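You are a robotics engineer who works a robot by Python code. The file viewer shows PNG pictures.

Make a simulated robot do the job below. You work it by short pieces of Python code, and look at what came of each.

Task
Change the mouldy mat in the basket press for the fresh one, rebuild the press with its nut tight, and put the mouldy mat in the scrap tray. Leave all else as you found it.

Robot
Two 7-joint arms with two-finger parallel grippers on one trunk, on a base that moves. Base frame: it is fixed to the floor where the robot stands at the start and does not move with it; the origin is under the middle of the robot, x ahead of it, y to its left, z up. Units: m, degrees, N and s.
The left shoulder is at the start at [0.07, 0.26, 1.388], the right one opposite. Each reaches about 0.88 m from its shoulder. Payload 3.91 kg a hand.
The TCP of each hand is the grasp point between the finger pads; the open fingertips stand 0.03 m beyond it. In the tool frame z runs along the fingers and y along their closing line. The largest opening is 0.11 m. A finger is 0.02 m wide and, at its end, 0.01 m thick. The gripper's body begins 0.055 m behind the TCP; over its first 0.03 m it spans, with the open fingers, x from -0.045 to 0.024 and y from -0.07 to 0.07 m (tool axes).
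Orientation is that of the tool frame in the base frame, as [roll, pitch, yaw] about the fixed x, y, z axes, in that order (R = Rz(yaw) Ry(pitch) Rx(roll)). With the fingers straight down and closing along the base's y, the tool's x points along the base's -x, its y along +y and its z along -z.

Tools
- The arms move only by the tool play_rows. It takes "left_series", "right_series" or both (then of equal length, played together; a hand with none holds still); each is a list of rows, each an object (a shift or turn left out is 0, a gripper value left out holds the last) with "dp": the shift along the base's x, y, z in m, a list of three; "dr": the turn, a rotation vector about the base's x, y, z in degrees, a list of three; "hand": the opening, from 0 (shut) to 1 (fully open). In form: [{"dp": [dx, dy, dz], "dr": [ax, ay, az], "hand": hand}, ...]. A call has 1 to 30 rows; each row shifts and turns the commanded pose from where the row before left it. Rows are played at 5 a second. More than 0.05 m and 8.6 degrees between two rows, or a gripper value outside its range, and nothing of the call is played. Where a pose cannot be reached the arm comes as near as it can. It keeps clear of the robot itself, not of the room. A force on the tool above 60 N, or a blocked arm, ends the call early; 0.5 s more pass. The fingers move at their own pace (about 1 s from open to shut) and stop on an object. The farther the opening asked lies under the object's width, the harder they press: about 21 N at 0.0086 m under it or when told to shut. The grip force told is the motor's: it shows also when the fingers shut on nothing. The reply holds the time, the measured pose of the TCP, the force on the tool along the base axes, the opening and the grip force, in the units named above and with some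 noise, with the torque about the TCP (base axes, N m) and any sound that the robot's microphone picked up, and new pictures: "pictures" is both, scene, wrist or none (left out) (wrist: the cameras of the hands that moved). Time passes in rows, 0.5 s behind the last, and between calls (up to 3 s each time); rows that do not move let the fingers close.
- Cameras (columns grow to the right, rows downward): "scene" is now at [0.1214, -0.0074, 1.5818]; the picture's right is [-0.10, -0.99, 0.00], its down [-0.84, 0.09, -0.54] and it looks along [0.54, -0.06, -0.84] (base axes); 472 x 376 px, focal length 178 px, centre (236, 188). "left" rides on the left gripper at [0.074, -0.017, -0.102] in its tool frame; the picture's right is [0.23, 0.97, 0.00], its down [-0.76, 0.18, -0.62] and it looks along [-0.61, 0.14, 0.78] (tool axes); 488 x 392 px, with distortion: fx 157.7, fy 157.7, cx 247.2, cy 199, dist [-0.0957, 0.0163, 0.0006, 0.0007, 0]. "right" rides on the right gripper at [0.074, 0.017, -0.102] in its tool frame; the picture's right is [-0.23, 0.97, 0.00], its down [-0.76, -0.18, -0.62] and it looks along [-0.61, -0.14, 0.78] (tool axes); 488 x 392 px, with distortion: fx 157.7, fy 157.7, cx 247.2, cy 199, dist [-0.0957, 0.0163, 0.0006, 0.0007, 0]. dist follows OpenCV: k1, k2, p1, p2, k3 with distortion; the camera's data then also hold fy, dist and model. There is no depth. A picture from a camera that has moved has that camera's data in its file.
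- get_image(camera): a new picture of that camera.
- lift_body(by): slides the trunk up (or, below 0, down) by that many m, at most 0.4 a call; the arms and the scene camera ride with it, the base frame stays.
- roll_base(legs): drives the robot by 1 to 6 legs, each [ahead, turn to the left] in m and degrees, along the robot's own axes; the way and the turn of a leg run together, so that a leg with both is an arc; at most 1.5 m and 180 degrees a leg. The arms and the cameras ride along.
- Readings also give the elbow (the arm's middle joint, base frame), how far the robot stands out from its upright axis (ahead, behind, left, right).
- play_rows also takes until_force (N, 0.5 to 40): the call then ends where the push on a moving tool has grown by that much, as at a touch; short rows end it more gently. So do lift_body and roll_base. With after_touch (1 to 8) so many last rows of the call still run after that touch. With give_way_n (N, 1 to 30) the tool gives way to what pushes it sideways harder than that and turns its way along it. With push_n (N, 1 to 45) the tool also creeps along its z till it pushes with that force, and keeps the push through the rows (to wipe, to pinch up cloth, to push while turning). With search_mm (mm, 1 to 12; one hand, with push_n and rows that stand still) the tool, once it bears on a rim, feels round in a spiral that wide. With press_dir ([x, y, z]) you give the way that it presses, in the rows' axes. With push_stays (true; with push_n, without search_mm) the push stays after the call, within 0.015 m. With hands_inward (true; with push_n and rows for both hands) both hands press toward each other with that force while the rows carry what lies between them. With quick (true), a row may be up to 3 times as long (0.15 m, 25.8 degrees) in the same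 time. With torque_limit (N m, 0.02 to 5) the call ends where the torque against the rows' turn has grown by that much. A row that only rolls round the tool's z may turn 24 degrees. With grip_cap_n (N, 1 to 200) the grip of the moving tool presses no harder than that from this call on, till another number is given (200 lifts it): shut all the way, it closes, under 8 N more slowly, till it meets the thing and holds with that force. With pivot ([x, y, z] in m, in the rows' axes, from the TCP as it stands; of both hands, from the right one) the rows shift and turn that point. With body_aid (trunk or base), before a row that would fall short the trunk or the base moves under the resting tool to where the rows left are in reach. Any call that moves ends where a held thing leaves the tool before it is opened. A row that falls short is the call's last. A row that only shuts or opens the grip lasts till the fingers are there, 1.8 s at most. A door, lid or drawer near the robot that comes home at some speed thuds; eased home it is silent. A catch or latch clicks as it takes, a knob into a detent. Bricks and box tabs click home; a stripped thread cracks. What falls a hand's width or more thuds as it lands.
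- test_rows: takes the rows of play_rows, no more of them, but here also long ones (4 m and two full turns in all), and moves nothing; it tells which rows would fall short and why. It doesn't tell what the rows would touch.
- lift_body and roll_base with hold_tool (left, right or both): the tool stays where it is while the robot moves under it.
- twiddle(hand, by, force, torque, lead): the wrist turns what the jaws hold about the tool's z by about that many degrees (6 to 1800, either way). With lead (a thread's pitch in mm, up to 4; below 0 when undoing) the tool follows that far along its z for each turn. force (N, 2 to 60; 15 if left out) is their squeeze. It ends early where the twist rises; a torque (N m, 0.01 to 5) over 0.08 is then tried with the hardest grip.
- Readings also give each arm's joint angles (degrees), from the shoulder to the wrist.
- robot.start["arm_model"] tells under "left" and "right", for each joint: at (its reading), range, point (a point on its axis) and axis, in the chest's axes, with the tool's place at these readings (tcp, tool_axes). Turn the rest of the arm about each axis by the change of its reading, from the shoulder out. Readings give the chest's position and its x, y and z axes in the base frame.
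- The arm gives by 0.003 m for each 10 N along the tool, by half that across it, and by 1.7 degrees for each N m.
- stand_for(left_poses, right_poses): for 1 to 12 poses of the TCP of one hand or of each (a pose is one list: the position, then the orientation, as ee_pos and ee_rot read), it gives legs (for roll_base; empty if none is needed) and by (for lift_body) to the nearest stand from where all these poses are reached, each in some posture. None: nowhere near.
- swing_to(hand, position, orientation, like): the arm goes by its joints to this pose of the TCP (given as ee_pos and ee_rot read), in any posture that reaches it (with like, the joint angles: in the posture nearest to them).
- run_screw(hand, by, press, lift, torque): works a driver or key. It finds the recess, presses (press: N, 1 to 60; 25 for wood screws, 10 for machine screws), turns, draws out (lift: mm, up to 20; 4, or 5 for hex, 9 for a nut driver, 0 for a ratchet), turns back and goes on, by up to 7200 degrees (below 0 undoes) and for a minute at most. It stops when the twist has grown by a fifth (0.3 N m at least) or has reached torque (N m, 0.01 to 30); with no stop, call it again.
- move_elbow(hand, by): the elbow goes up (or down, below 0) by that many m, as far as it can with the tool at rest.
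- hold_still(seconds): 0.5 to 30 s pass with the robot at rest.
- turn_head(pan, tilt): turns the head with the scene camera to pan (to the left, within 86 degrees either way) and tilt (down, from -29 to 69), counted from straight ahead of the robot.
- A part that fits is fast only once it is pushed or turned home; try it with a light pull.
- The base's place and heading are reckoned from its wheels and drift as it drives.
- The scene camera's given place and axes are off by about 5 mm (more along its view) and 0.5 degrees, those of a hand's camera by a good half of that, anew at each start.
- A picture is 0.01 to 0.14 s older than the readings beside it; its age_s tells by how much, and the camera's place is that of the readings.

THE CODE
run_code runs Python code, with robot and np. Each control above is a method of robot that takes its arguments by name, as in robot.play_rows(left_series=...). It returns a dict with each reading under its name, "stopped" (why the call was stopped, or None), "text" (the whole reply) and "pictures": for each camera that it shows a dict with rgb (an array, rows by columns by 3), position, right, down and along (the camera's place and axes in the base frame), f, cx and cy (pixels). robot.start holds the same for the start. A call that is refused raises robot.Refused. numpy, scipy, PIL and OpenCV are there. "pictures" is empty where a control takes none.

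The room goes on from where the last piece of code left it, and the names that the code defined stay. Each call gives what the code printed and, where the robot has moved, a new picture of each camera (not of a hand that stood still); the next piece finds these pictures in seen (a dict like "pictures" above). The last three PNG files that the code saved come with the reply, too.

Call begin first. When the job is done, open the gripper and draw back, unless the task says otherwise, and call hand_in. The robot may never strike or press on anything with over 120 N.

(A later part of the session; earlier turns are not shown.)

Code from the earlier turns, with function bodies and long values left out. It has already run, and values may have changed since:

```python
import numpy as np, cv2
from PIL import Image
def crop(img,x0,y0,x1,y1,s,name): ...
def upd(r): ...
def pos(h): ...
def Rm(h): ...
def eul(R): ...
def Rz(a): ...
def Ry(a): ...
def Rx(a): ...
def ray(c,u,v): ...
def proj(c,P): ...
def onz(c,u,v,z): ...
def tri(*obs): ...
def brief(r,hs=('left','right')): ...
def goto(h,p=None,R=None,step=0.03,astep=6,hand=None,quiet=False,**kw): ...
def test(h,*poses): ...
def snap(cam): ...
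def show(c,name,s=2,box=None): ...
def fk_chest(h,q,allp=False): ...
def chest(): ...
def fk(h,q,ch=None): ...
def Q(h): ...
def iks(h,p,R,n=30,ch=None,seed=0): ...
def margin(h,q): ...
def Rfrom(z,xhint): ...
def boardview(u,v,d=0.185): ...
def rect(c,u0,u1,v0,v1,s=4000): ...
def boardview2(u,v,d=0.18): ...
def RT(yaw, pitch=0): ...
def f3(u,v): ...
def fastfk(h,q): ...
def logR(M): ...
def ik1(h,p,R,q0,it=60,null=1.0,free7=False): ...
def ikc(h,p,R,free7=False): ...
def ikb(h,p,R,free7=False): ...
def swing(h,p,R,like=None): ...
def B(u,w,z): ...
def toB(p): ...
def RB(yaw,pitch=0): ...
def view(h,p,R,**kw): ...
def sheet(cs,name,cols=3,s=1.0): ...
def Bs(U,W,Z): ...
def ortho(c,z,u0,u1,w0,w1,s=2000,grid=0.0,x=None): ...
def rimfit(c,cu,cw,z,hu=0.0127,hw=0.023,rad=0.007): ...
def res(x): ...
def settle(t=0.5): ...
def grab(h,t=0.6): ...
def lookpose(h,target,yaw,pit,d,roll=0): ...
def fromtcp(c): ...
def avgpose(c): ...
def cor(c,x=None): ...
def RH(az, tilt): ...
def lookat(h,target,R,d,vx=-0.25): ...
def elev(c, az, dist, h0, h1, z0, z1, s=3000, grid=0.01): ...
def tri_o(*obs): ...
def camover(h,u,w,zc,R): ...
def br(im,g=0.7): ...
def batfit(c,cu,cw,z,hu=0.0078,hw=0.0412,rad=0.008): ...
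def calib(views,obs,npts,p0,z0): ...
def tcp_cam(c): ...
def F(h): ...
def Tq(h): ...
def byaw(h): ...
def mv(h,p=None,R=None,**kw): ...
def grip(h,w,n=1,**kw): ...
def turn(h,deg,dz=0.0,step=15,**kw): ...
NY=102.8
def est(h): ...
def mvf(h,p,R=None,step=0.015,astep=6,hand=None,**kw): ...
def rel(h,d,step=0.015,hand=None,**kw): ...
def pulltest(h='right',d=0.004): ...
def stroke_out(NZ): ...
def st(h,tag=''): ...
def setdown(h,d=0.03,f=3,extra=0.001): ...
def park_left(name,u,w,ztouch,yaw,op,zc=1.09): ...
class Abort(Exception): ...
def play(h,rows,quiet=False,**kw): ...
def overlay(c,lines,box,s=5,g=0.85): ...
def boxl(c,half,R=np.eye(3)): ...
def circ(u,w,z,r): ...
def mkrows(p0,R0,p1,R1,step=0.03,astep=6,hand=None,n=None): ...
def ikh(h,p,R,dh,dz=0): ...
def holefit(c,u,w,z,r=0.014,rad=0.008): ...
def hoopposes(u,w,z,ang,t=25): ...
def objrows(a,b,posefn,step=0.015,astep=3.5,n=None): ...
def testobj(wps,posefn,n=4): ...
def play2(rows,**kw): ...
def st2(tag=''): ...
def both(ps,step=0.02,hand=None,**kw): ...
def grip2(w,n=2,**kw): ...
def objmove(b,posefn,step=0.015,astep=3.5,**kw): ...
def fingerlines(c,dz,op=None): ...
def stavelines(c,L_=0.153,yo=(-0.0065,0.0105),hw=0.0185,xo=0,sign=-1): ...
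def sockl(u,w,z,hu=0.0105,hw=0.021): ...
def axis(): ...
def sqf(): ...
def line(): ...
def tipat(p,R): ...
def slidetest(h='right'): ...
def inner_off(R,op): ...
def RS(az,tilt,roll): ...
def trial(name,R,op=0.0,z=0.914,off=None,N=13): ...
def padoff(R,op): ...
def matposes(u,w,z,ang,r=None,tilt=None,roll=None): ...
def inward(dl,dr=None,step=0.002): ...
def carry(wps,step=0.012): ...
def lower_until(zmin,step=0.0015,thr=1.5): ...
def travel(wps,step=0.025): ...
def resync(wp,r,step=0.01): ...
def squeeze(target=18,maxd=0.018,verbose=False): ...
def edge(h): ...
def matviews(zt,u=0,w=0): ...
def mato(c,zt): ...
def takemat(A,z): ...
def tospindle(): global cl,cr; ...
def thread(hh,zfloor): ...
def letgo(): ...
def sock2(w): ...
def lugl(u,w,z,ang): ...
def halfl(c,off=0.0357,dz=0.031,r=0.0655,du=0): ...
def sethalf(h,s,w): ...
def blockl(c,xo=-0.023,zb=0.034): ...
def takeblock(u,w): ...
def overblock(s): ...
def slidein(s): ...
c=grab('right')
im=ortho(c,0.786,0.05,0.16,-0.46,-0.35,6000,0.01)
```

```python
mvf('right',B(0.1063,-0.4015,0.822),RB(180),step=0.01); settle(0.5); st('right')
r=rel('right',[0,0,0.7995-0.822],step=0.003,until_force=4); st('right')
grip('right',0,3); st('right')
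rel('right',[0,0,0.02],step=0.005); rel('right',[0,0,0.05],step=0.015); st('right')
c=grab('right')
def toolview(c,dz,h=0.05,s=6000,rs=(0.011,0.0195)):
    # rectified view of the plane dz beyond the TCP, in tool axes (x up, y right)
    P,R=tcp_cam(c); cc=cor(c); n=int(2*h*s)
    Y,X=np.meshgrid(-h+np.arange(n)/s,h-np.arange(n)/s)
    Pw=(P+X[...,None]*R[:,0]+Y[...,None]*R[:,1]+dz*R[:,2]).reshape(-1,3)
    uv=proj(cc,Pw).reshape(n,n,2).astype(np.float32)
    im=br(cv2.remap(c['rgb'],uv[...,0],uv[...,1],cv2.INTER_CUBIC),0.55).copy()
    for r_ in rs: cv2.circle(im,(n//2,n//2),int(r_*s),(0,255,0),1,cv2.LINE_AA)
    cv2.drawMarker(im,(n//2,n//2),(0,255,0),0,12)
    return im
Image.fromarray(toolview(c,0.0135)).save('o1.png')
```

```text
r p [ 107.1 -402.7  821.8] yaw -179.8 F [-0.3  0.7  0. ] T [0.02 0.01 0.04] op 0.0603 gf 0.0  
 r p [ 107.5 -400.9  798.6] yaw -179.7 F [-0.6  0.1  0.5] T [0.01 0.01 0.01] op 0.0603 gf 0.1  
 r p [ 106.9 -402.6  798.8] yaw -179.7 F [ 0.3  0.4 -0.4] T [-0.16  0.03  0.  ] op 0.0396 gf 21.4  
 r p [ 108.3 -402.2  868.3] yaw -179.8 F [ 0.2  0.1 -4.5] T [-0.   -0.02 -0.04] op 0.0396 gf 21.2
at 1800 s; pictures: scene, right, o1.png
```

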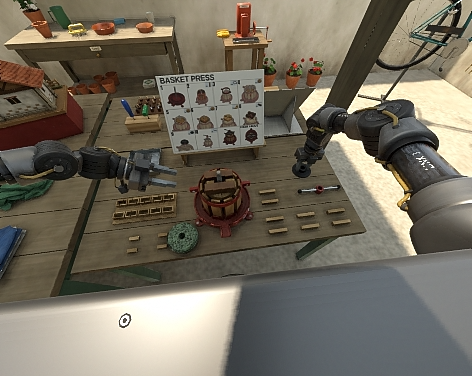

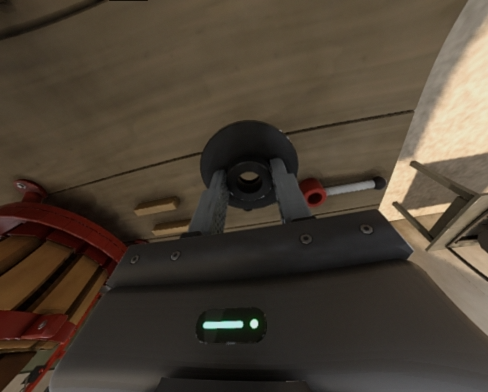

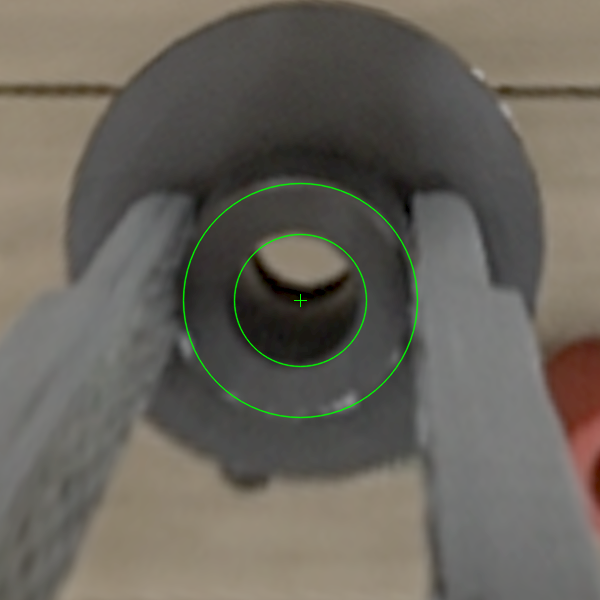

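```python
path=[(B(0.09,-0.38,1.0),RB(180)),(B(0.04,-0.2,1.085),RB(180)),(B(0,0,1.085),RB(180))]
test('right',*path,(B(0,0,1.02),RB(180)))
for q in path: mv('right',*q,step=0.025)
mvf('right',B(0,0,1.073),RB(180),step=0.005)
cr=grab('right'); cl=grab('left',0); st('right'); print(toB(est('right')))
def spl(): return [circ(0,0,1.027,0.0085),circ(0,0,1.0,0.0085)]
p=toB(est('right'))
uv=proj(cor(cl),B(0,0,1.03)[None])[0].astype(int)
a=overlay(cl,spl()+[(circ(p[0],p[1],p[2]-0.039,0.0455),(255,0,0))],(uv[0]-50,uv[1]-40,uv[0]+50,uv[1]+40),7,0.6)
b=overlay(cr,spl(),(200,125,300,205),7,0.6)
sheet([a,b],'o1.png',cols=2)
```

```text
every row is in reach
 r p [   1.1   -0.7 1072.6] yaw 180.0 F [-0.2  0.  -5.1] T [-0.   -0.01  0.  ] op 0.0396 gf 21.0  
[ 0.0002 -0.0007  1.0731]
at 1810 s; pictures: scene, right, o1.png
```

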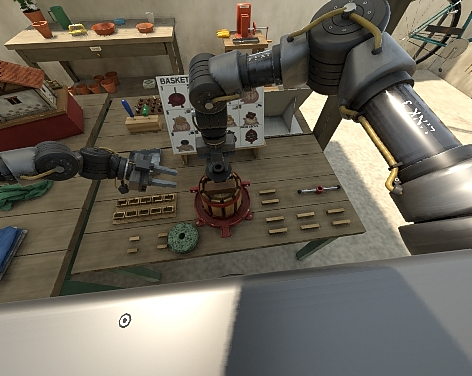

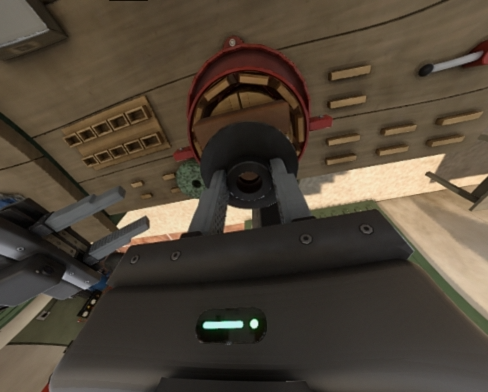

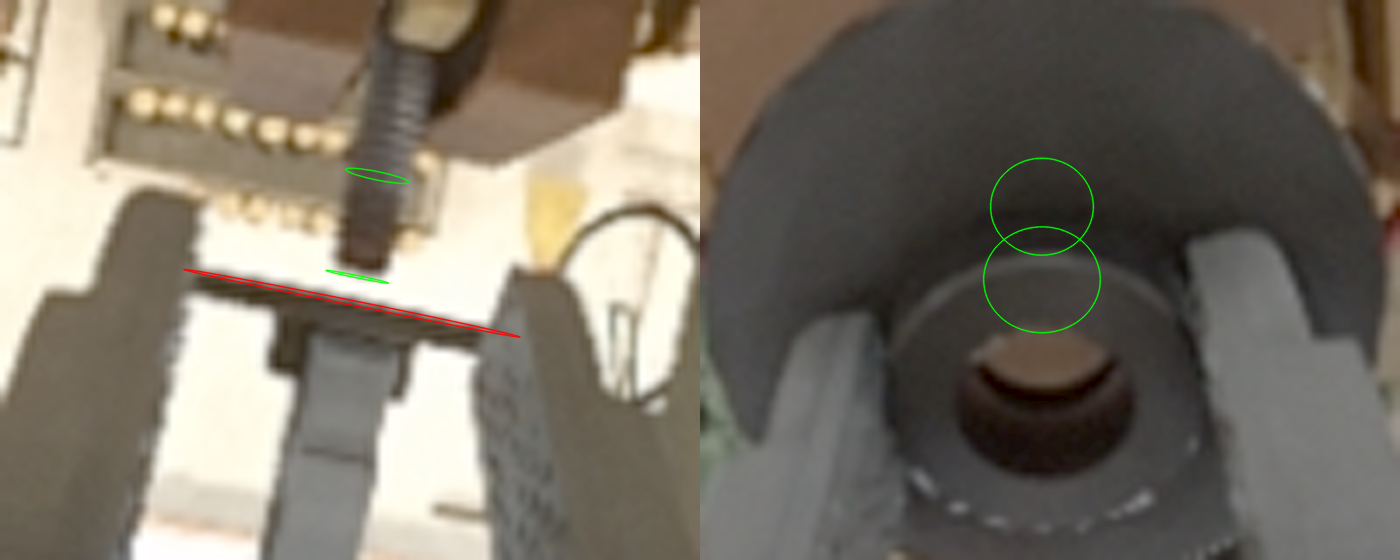

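```python
settle(0.5)
r=rel('right',[0.0002,0.0005,-0.018],step=0.002,until_force=4); st('right')
if not r['stopped']:
    r=rel('right',[0,0,-0.04],step=0.003,until_force=6); st('right')
print(toB(est('right')))
cl=grab('left',0)
uv=proj(cor(cl),B(0,0,1.0)[None])[0].astype(int)
Image.fromarray(overlay(cl,[(circ(0,0,0.982,0.0455),(255,0,0))],(uv[0]-50,uv[1]-40,uv[0]+50,uv[1]+40),7,0.6)).save('o1.png')
```

```text
r p [   0.8    1.6 1056.4] yaw 180.0 F [ 0.   0.6 -4.1] T [-0.01  0.    0.01] op 0.0396 gf 21.1  
 r p [  -0.    -0.1 1023.3] yaw 180.0 F [ 0.3 -1.2 -4.9] T [ 0.02 -0.07  0.  ] op 0.0396 gf 21.1 TOUCH 
[0.0002 0.0007 1.0231]
at 1816 s; pictures: scene, right, o1.png
```

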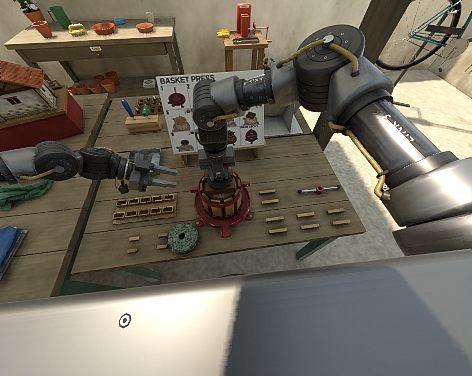

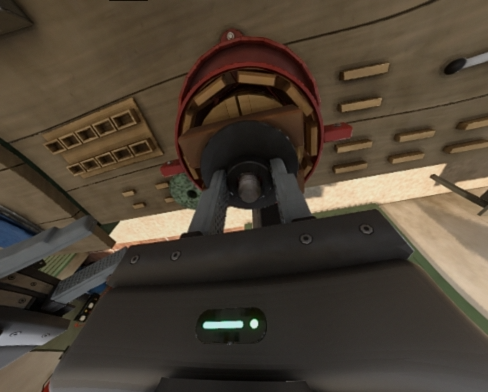

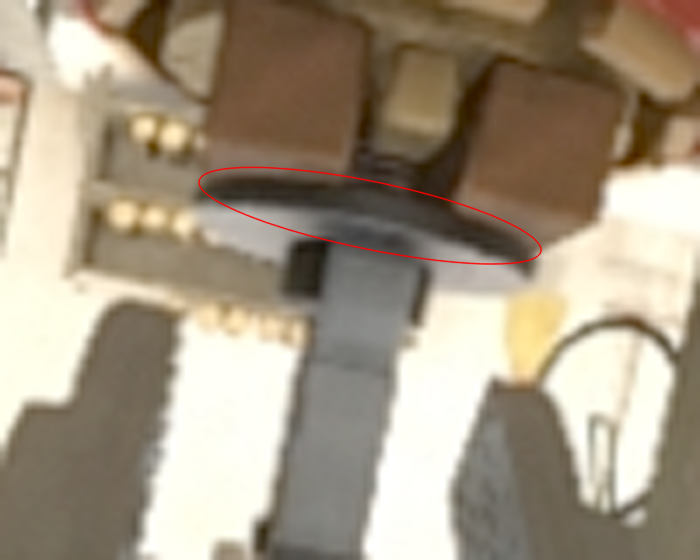

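```python
rel('right',[0,-0.0005,-0.0012]); st('right')
grip('right',0.055,3); st('right')
rel('right',[0,0,0.025],step=0.008); rel('right',[0,0,0.04],step=0.02)
c=grab('right'); Image.fromarray(br(ortho(c,1.008,-0.06,0.06,-0.06,0.06,5000,0.01),0.6)).save('o2.png')
path=[(B(0.02,-0.25,1.09),RB(200)),(B(0.0188,-0.4798,0.98),RB(270)),(B(0.0188,-0.4798,0.85),RB(270))]
test('right',*path,(B(0.0188,-0.4798,0.796),RB(270)))
print(NY)
```

```text
r p [  -0.1   -0.6 1023.2] yaw 179.9 F [ 0.2  1.  -1.2] T [-0.09  0.04 -0.02] op 0.0396 gf 21.2  
 r p [  -0.3   -0.4 1022.4] yaw 179.9 F [-0.3 -0.1  0.2] T [-0.01  0.    0.01] op 0.0547 gf 0.0  
every row is in reach
102.8
at 1820 s; pictures: scene, right, o2.png
```

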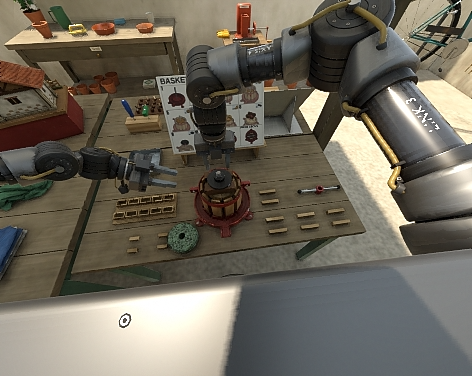

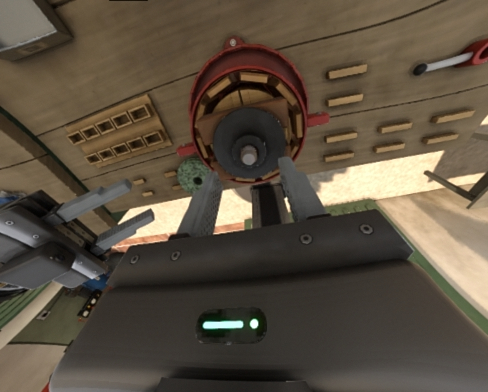

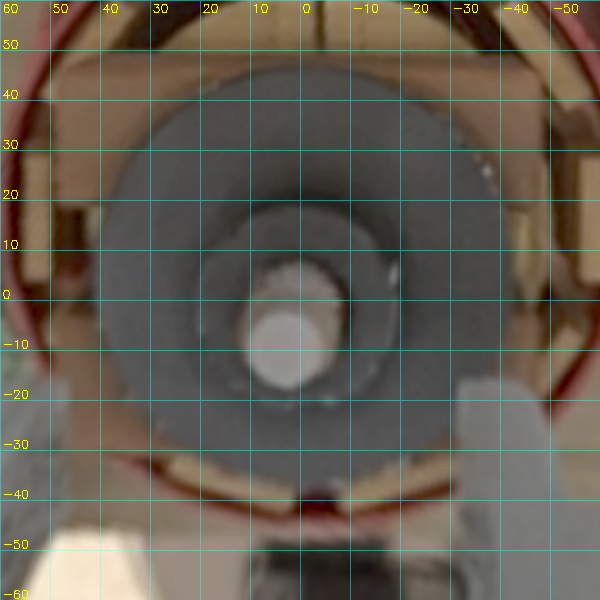

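```python
for q in path: mv('right',*q,step=0.03)
c=grab('right'); st('right')
Image.fromarray(br(ortho(c,0.79,-0.02,0.06,-0.58,-0.38,5000,0.01),0.7)).save('o1.png')
print(holefit(c,0.0188,-0.4798,0.79,r=0.0095,rad=0.005))
```

```text
r p [  19.7 -479.3  849.3] yaw -89.9 F [-0.9  0.1  0.3] T [-0.01 -0.03 -0.03] op 0.0547 gf 0.0  
(array([ 0.018 , -0.4826]), np.float64(32.8))
at 1828 s; pictures: scene, right, o1.png
```

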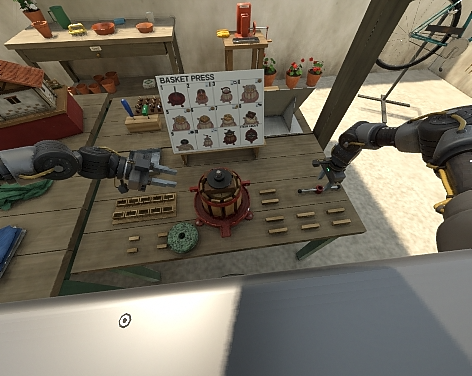

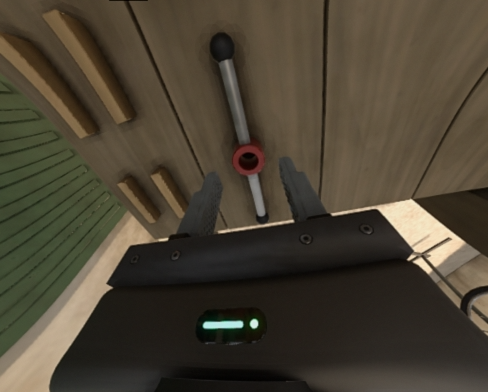

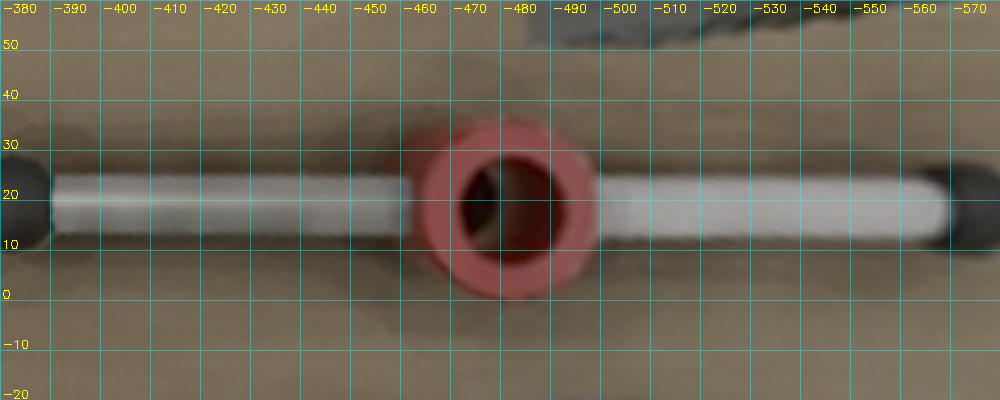

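```python
mvf('right',B(0.0182,-0.4818,0.828),RB(270),step=0.01); settle(0.5); st('right')
r=rel('right',[0,0,0.7955-0.828],step=0.003,until_force=4); st('right')
c0=grab('right')
Image.fromarray(toolview(c0,0.0055,h=0.035,s=8000,rs=(0.0105,0.0175))).save('o1.png')
```

```text
r p [  18.1 -482.4  828.6] yaw -89.9 F [-0.1  0.6  0. ] T [-0.01  0.02 -0.01] op 0.0547 gf 0.0  
 r p [  18.9 -481.9  794. ] yaw -89.9 F [-0.1  0.  -1.1] T [-0.02 -0.01  0.04] op 0.0547 gf 0.1
at 1834 s; pictures: scene, right, o1.png
```

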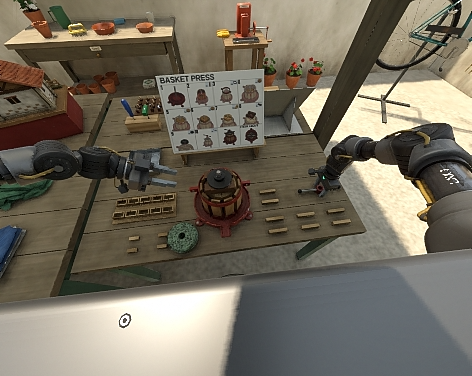

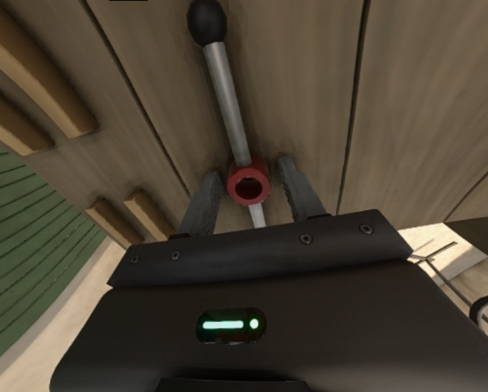

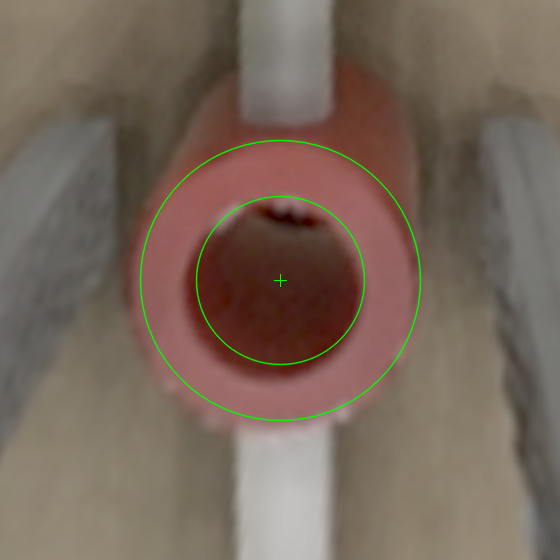

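```python
rel('right',[0,-0.0003,0.0005])
grip('right',0,3); st('right'); pg=toB(est('right')); print(pg)
rel('right',[0,0,0.02],step=0.005); rel('right',[0,0,0.06],step=0.015); st('right')
c1=grab('right')
Image.fromarray(toolview(c1,pg[2]-0.79,h=0.035,s=8000,rs=(0.0105,0.0175))).save('o1.png')
path=[(B(0.018,-0.46,1.0),RB(270)),(B(0.01,-0.25,1.09),RB(275)),(B(0,0,1.09),RB(282.8))]
test('right',*path,(B(0,0,1.05),RB(282.8)))
print(toB(pos('left')))
```

```text
r p [  18.1 -482.4  793.2] yaw -89.9 F [-0.4 -0.3 -0.7] T [ 0.01 -0.02  0.05] op 0.0342 gf 21.1  
[ 0.0183 -0.4826  0.7936]
 r p [  16.2 -483.   873.9] yaw -89.9 F [-0.8 -0.  -3.9] T [ 0.05 -0.02  0.  ] op 0.0342 gf 21.1  
every row is in reach
[-0.0165  0.1696  1.0516]
at 1838 s; pictures: scene, right, o1.png
```

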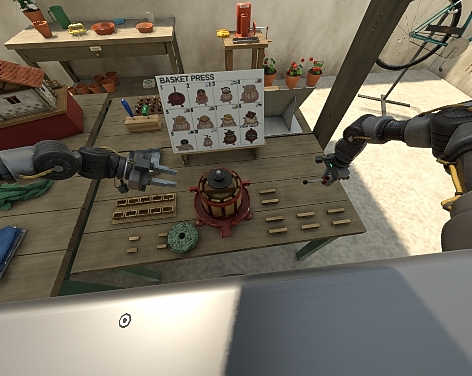

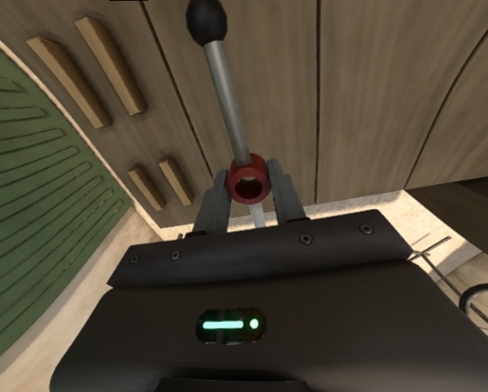

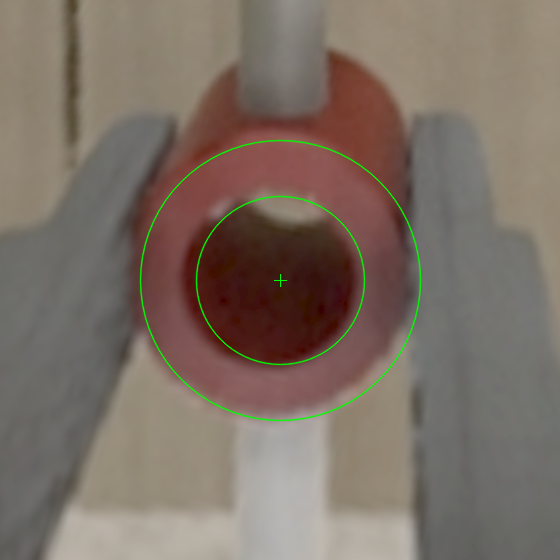

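```python
mv('left',B(-0.017,0.195,1.05),RB(-90,60),step=0.02)
for q in path: mv('right',*q,step=0.025)
mvf('right',B(0,0,1.068),RB(282.8),step=0.005)
cr=grab('right'); cl=grab('left',0); st('right'); p=toB(est('right')); print(p)
uv=proj(cor(cl),B(0,0,1.03)[None])[0].astype(int)
a=overlay(cl,spl()+[(circ(p[0],p[1],p[2]-0.0336,0.0175),(255,0,0))],(uv[0]-40,uv[1]-35,uv[0]+40,uv[1]+35),9,0.7)
b=overlay(cr,spl(),(210,135,290,205),9,0.6)
sheet([a,b],'o1.png',cols=2)
```

```text
r p [   0.8    1.2 1067.3] yaw -77.0 F [ 0.5  0.1 -2.6] T [-0.03  0.02  0.  ] op 0.0342 gf 20.9  
[0.0006 0.001  1.0672]
at 1849 s; pictures: scene, right, left, o1.png
```

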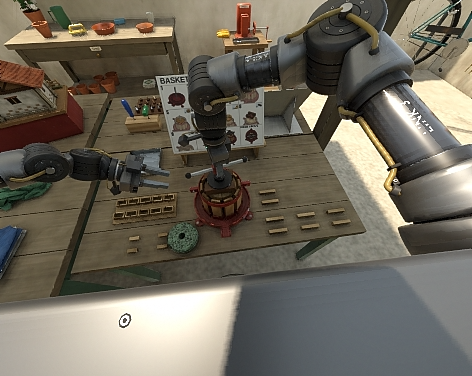

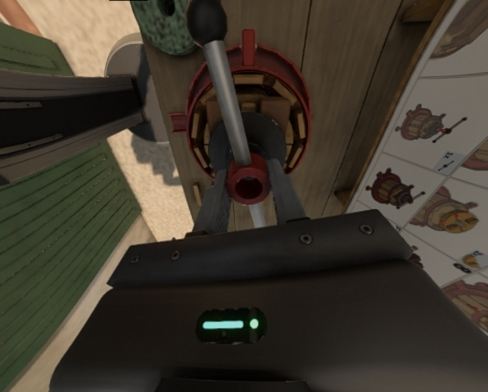

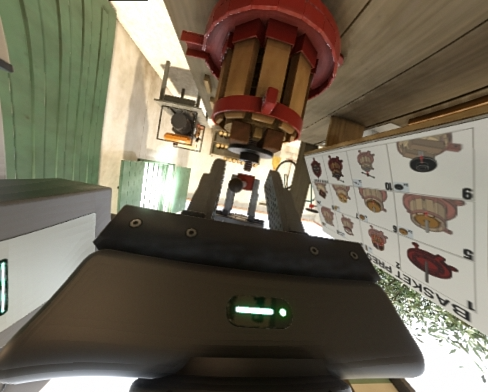

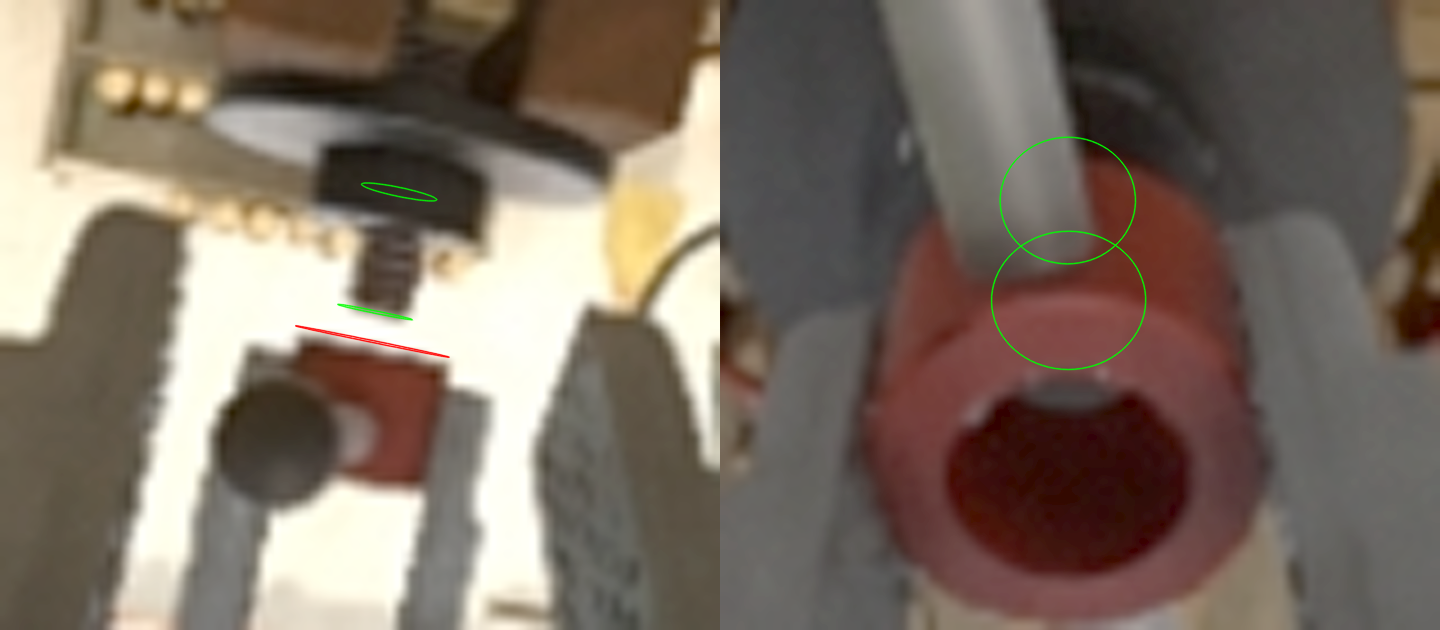

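```python
rel('right',[0,-0.0007,0]); settle(0.6); st('right')
r=rel('right',[0,0,-0.018],step=0.0015,until_force=5); st('right'); print(r['text'])
p=toB(est('right')); print(p, 'hub bottom',p[2]-0.0336)
cl=grab('left',0)
a=overlay(cl,spl()+[(circ(p[0],p[1],p[2]-0.0336,0.0175),(255,0,0))],(uv[0]-40,uv[1]-35,uv[0]+40,uv[1]+35),9,0.7)
Image.fromarray(a).save('o1.png')
```

```text
r p [   0.6    0.1 1067.9] yaw -77.0 F [-0.6 -0.3 -2.4] T [ 0.03 -0.01  0.04] op 0.0342 gf 20.6  
 r p [   0.7   -0.4 1060.1] yaw -77.0 F [-1.7 -0.6 -1.2] T [0.04 0.06 0.02] op 0.0342 gf 20.6 TOUCH 
clock: 1852.5
left_ee_pos: [0.5652, 0.2091, 1.0505]
left_ee_rot: [179.8, 60.1, 102.7]
left_contact_force: [0.1, 0.7, -0.3]
left_ft_torque: [-0.01, 0.04, 0.0]
left_opening: 0.0396
left_finger_force: 0.1
left_joint angles: [80.6, 58.4, -105.4, 106.1, -21.7, 28.1, 55.8]
left_elbow: [0.3058, 0.5269, 1.2882]
right_ee_pos: [0.6258, 0.0232, 1.0601]
right_ee_rot: [-180.0, 0.0, 116.0]
right_contact_force: [-1.5, -1.0, -1.2]
right_ft_torque: [0.03, 0.07, 0.02]
right_opening: 0.0342
right_finger_force: 20.6
right_joint angles: [102.6, -4.4, -112.1, 85.1, -67.9, 14.4, -105.1]
right_elbow: [0.5954, -0.2013, 1.401]
right joints allow a turn about the tool's z of: [280.0, -80.0]
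trunk travel left (down, up): [-0.84, 0.1]
robot x, y, heading: [0.1268, -0.0872, 10.8]
stands out: [0.571, 0.284, 0.643, 0.323]
chest position: [0.1273, -0.0871, 1.3301]
chest axes: [[0.9817, 0.1905, -0.0001], [-0.1905, 0.9817, 0.0], [0.0002, 0.0, 1.0]]
head pan, tilt: [-6.0, 57.3]
stopped in row 8 (right hand): the force on the tool changed by as much as was asked; the commanded pose now lies on the row's line, as far along as the tool got
[ 0.0004 -0.0004  1.0598] hub bottom 1.0261900176344458
at 1852 s; pictures: scene, right, o1.png
```

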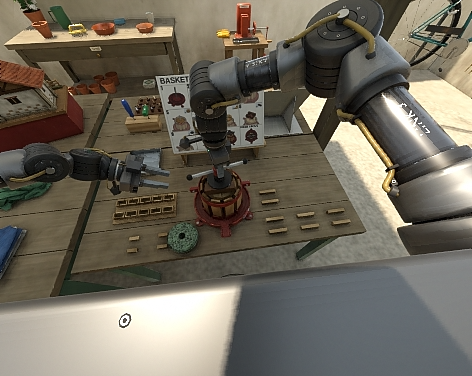

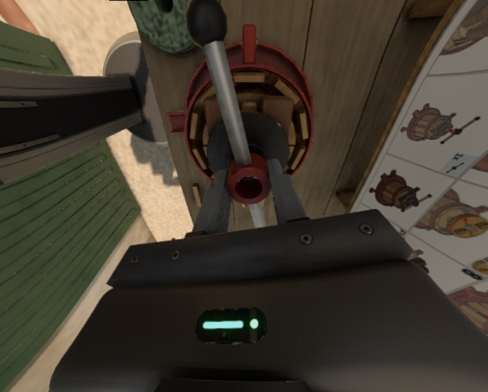

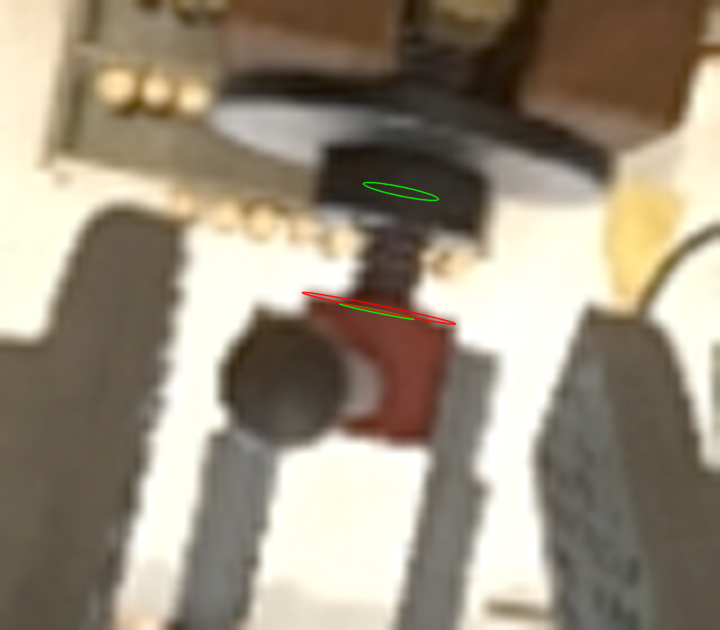

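```python
for k in range(3):
    r=play('right',[{'dr':[0,0,-12]}]*5,quiet=True,push_n=4,pictures='none'); st('right'); 
    if k==0: print([l for l in r['text'].split('\n') if not l.startswith(('left','chest','stands','trunk','head'))])
print(toB(est('right')))
```

```text
r p [  -1.1   -0.1 1058. ] yaw -136.7 F [-4.5 -1.3 -0.3] T [-0.01 -0.02  0.08] op 0.0342 gf 21.4  
['clock: 1854.0', 'right_ee_pos: [0.624, 0.0231, 1.058]', 'right_ee_rot: [-180.0, 0.1, 56.3]', 'right_contact_force: [-4.1, -2.3, -0.3]', 'right_ft_torque: [-0.01, -0.02, 0.08]', 'right_opening: 0.0342', 'right_finger_force: 21.4', 'right_joint angles: [97.3, -3.3, -103.6, 82.7, -77.1, 9.1, -49.2]', 'right_elbow: [0.6022, -0.2081, 1.3701]', "right joints allow a turn about the tool's z of: [220.0, -140.0]", 'robot x, y, heading: [0.1267, -0.0872, 10.8]']
 r p [  -0.7    1.1 1057. ] yaw 163.1 F [-2.5 -0.2  0.4] T [-0.05 -0.04  0.06] op 0.0342 gf 21.3  
 r p [   0.1    0.8 1056.6] yaw 103.3 F [-1.3  1.3 -1.3] T [-0.03  0.04  0.04] op 0.0342 gf 21.0  
[-0.0005  0.001   1.0569]
at 1857 s; pictures: scene, right
```

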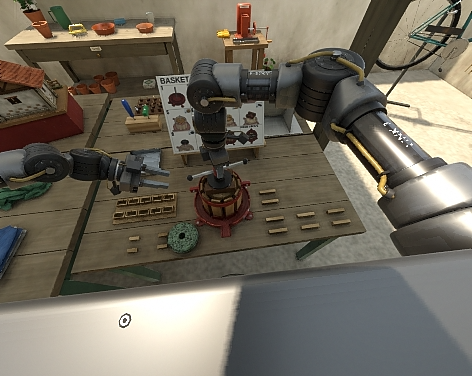

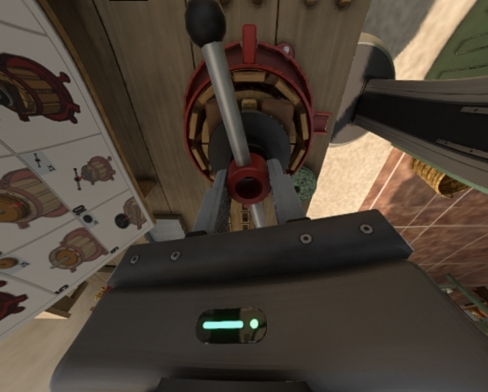

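```python
f=pulltest('right',0.003); st('right')
rel('right',[0,0,-0.002]); st('right')
cl=grab('left',0); p=toB(est('right'))
a=overlay(cl,spl()+[(circ(p[0],p[1],p[2]-0.0336,0.0175),(255,0,0))],(uv[0]-40,uv[1]-35,uv[0]+40,uv[1]+35),9,0.7)
Image.fromarray(a).save('o1.png')
```

```text
pull -1.3 -8.0
 r p [   0.1    0.8 1056.6] yaw 103.2 F [-4.5  2.4 -8. ] T [-0.01 -0.12 -0.03] op 0.0342 gf 20.6  
 r p [   0.1    0.8 1056.6] yaw 103.2 F [-4.3  1.1 -3.7] T [ 0.05  0.03 -0.01] op 0.0342 gf 21.3
at 1858 s; pictures: scene, o1.png
```

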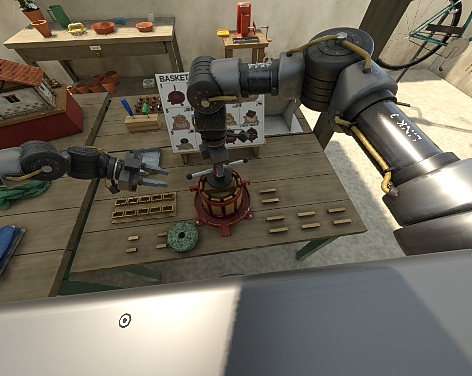

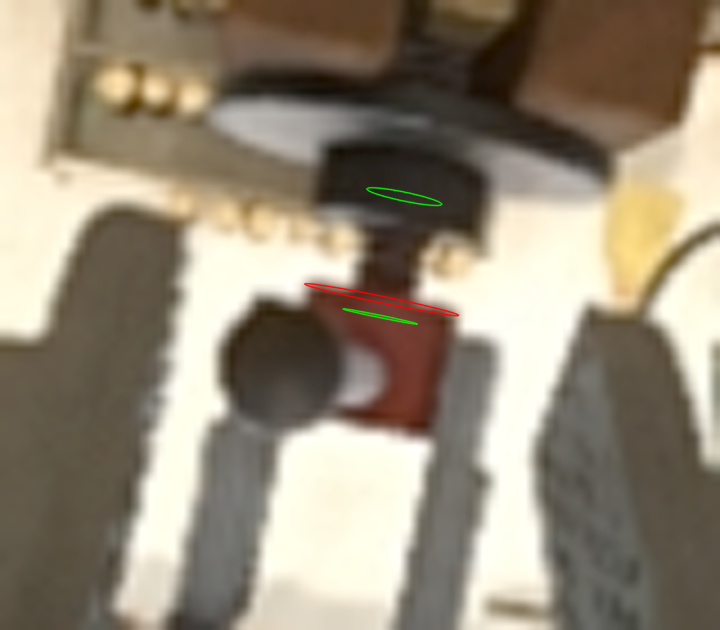

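```python
AX=(-0.0005,0.0005)
def stroke_in(NZ,tl=0.25):
    grip('right',0.055,2); rel('right',[0,0,0.036]); turn('right',180,step=22.5)
    mvf('right',B(*AX,NZ+0.012),RB(NY+180)); mvf('right',B(*AX,NZ),RB(NY+180),step=0.006); grip('right',0.0,2); st('right','grip')
    rows=[{'dr':[0,0,-180/22],'dp':[0,0,-0.002/22]}]*22
    r=upd(robot.play_rows(right_series=rows,torque_limit=tl,pictures='none')); st('right','turned')
    return r
NZ=1.0575
for k in range(3):
    r=stroke_in(NZ); NZ-=0.002
    if r['stopped']: break
cl=grab('left',0); p=toB(est('right'))
a=overlay(cl,spl()+[(circ(p[0],p[1],p[2]-0.0336,0.0175),(255,0,0))],(uv[0]-40,uv[1]-35,uv[0]+40,uv[1]+35),9,0.7)
Image.fromarray(a).save('o1.png')
```

```text
grip r p [  -1.7    1.6 1057.6] yaw -77.3 F [-0.5 -1.4  0.8] T [-0.06 -0.02  0.03] op 0.0345 gf 21.1  
turned r p [   0.2    0.1 1055.1] yaw 102.4 F [ 2.5 -3.7  2. ] T [0.07 0.   0.03] op 0.0345 gf 21.4  
grip r p [   0.     0.1 1055.8] yaw -76.9 F [ 2.7 -0.7  0.3] T [ 0.07 -0.02  0.04] op 0.0344 gf 20.6  
turned r p [  -1.4    1.  1054.7] yaw 102.8 F [4.  1.3 0. ] T [-0.01  0.01  0.05] op 0.0344 gf 21.1  
grip r p [  -0.5    0.7 1053. ] yaw -77.6 F [2.3 2.1 0.6] T [0.05 0.11 0.02] op 0.0341 gf 21.1  
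turned r p [  -1.1    0.2 1052.1] yaw 102.3 F [3.7 1.  1.7] T [-0.12 -0.06  0.04] op 0.0341 gf 20.9
at 1896 s; pictures: scene, right, o1.png
```

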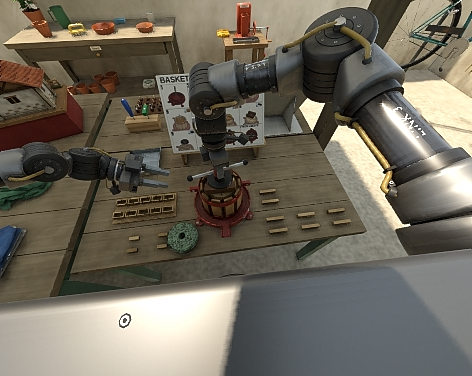

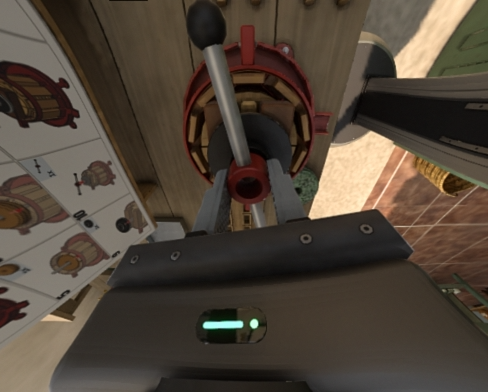

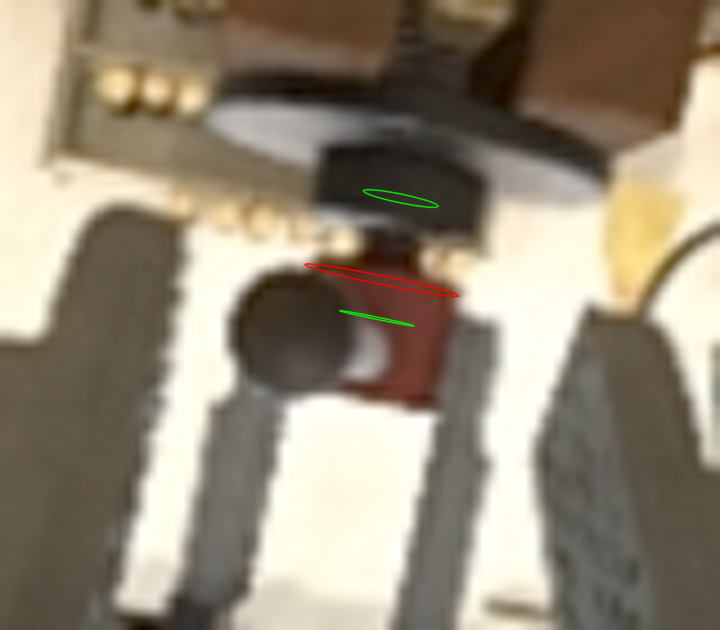

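```python
AX=(0,0.0005)
def nutview():
    cl=grab('left',0); p=toB(est('right'))
    a=overlay(cl,[],(uv[0]-40,uv[1]-35,uv[0]+40,uv[1]+35),9,0.6)
    Image.fromarray(a).save('o1.png')
for k in range(3):
    r=stroke_in(NZ); NZ-=0.002
    if r['stopped']: print(r['stopped']); break
nutview(); print(NZ)
```

```text
grip r p [   0.8    1.6 1050.8] yaw -77.0 F [-0.5 -1.3 -0.6] T [ 0.18 -0.02 -0.01] op 0.0341 gf 21.2  
turned r p [  -0.4   -0.1 1049.4] yaw 102.6 F [-0.6 -6.7 -0.4] T [ 0.04 -0.02  0.03] op 0.0341 gf 20.6  
grip r p [  -0.7    0.6 1050.2] yaw -77.0 F [-1.2 -0.3  1. ] T [-0.01 -0.01  0.02] op 0.0339 gf 21.1  
turned r p [   0.3    1.3 1047.9] yaw 103.0 F [ 0.1 -0.   0.1] T [0.11 0.09 0.06] op 0.0339 gf 21.3  
grip r p [  -0.8    0.6 1047.8] yaw -77.1 F [-1.2 -1.1  1.1] T [-0.03  0.03  0.  ] op 0.0342 gf 20.9  
turned r p [   0.3    0.1 1046.5] yaw 102.8 F [ 2.5 -2.7  1.4] T [-0.03  0.03  0.03] op 0.0342 gf 21.2  
1.0455
at 1935 s; pictures: scene, right, o1.png
```

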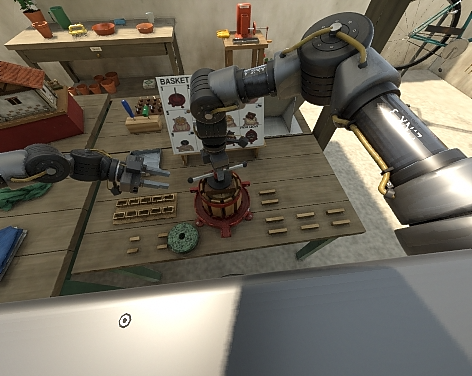

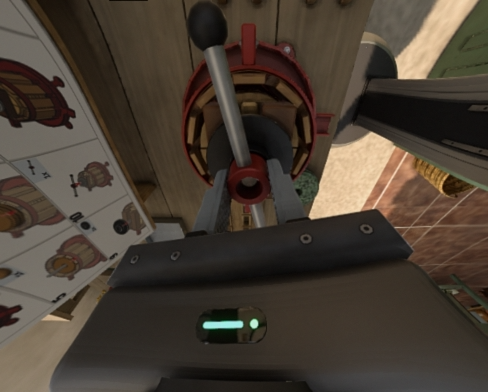

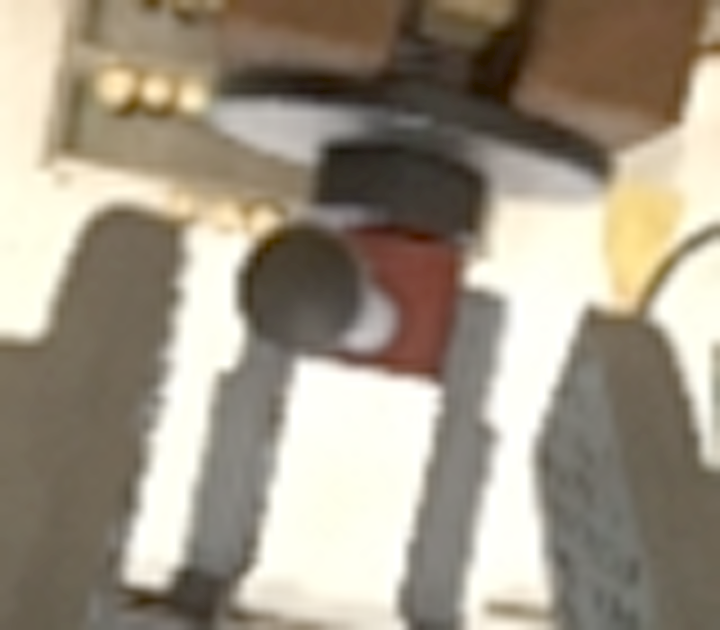

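```python
for k in range(2):
    r=stroke_in(NZ); NZ-=0.002
    if r['stopped']: print(r['stopped']); break
nutview(); print(NZ)
```

```text
grip r p [  -0.6   -0.5 1046.7] yaw -77.2 F [ 2.7  0.1 -0.4] T [-0.03 -0.    0.03] op 0.0341 gf 20.9  
turned r p [   0.4    1.1 1044.9] yaw 102.9 F [2.5 0.7 0. ] T [ 0.08 -0.01  0.06] op 0.0341 gf 20.7  
grip r p [  -0.5    1.3 1043.5] yaw -77.4 F [-0.5 -1.7  0.2] T [ 0.1  -0.19  0.03] op 0.0341 gf 20.9  
turned r p [   0.9    2.1 1044. ] yaw -106.2 F [-0.1 -0.3  0.5] T [ 0.02 -0.05 -0.32] op 0.0341 gf 21.0 stopped in row 5 (right hand): the torque grew by the amount asked; the commanded pose is now the measured one 
stopped in row 5 (right hand): the torque grew by the amount asked; the commanded pose is now the measured one
1.0415
at 1956 s; pictures: scene, right, o1.png
```

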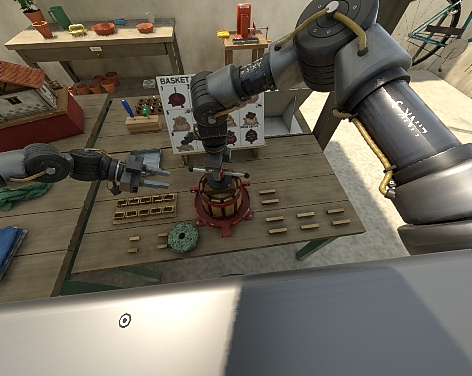

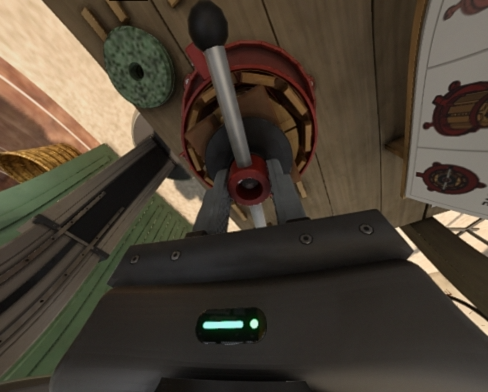

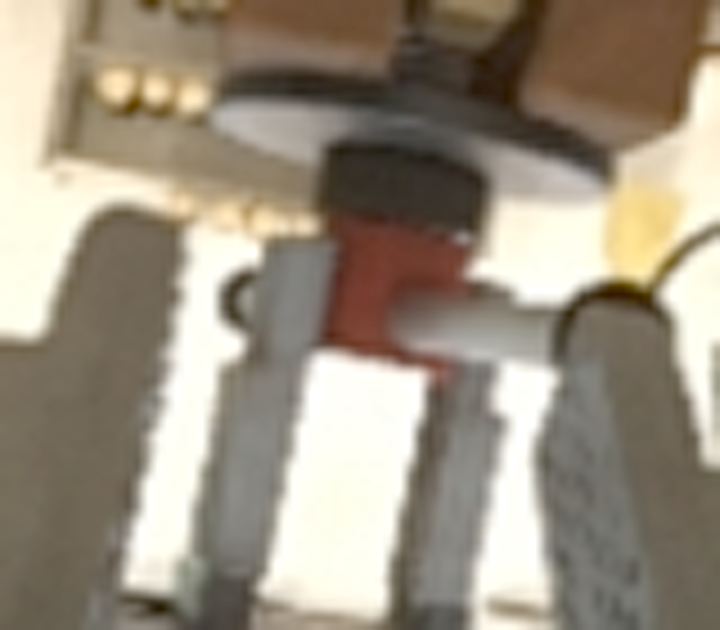

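```python
grip('right',0.055,3); st('right')
rel('right',[0,0,0.04],step=0.012)
mv('left',B(-0.03,0.24,1.07),RB(-90,55),step=0.02)
c=grab('right'); cl=grab('left',0)
def barview(c,z=1.026,name='o1.png',az=None):
    im=br(ortho(c,z,-0.13,0.13,-0.13,0.13,3000,0.02),0.7).copy()
    if az is not None:
        for s in (1,-1):
            a=np.radians(az); n=np.array([-np.sin(a),np.cos(a)])*0.006*s; d=np.array([np.cos(a),np.sin(a)])*0.09
            P0,P1=n-d,n+d
            cv2.line(im,(int((0.13-P0[1])*3000),int((0.13-P0[0])*3000)),(int((0.13-P1[1])*3000),int((0.13-P1[0])*3000)),(0,255,0),1,cv2.LINE_AA)
    Image.fromarray(im).save(name); return im
barview(c,az=73.8)
Image.fromarray(elev(cl,90,0,-0.12,0.12,0.93,1.06,4000)).save('o2.png')
```

```text
r p [   0.2    1.7 1044.5] yaw -105.5 F [-0.1 -1.1  0.7] T [-0.01  0.    0.02] op 0.0551 gf 0.0
at 1960 s; pictures: scene, right, left, o1.png, o2.png
```

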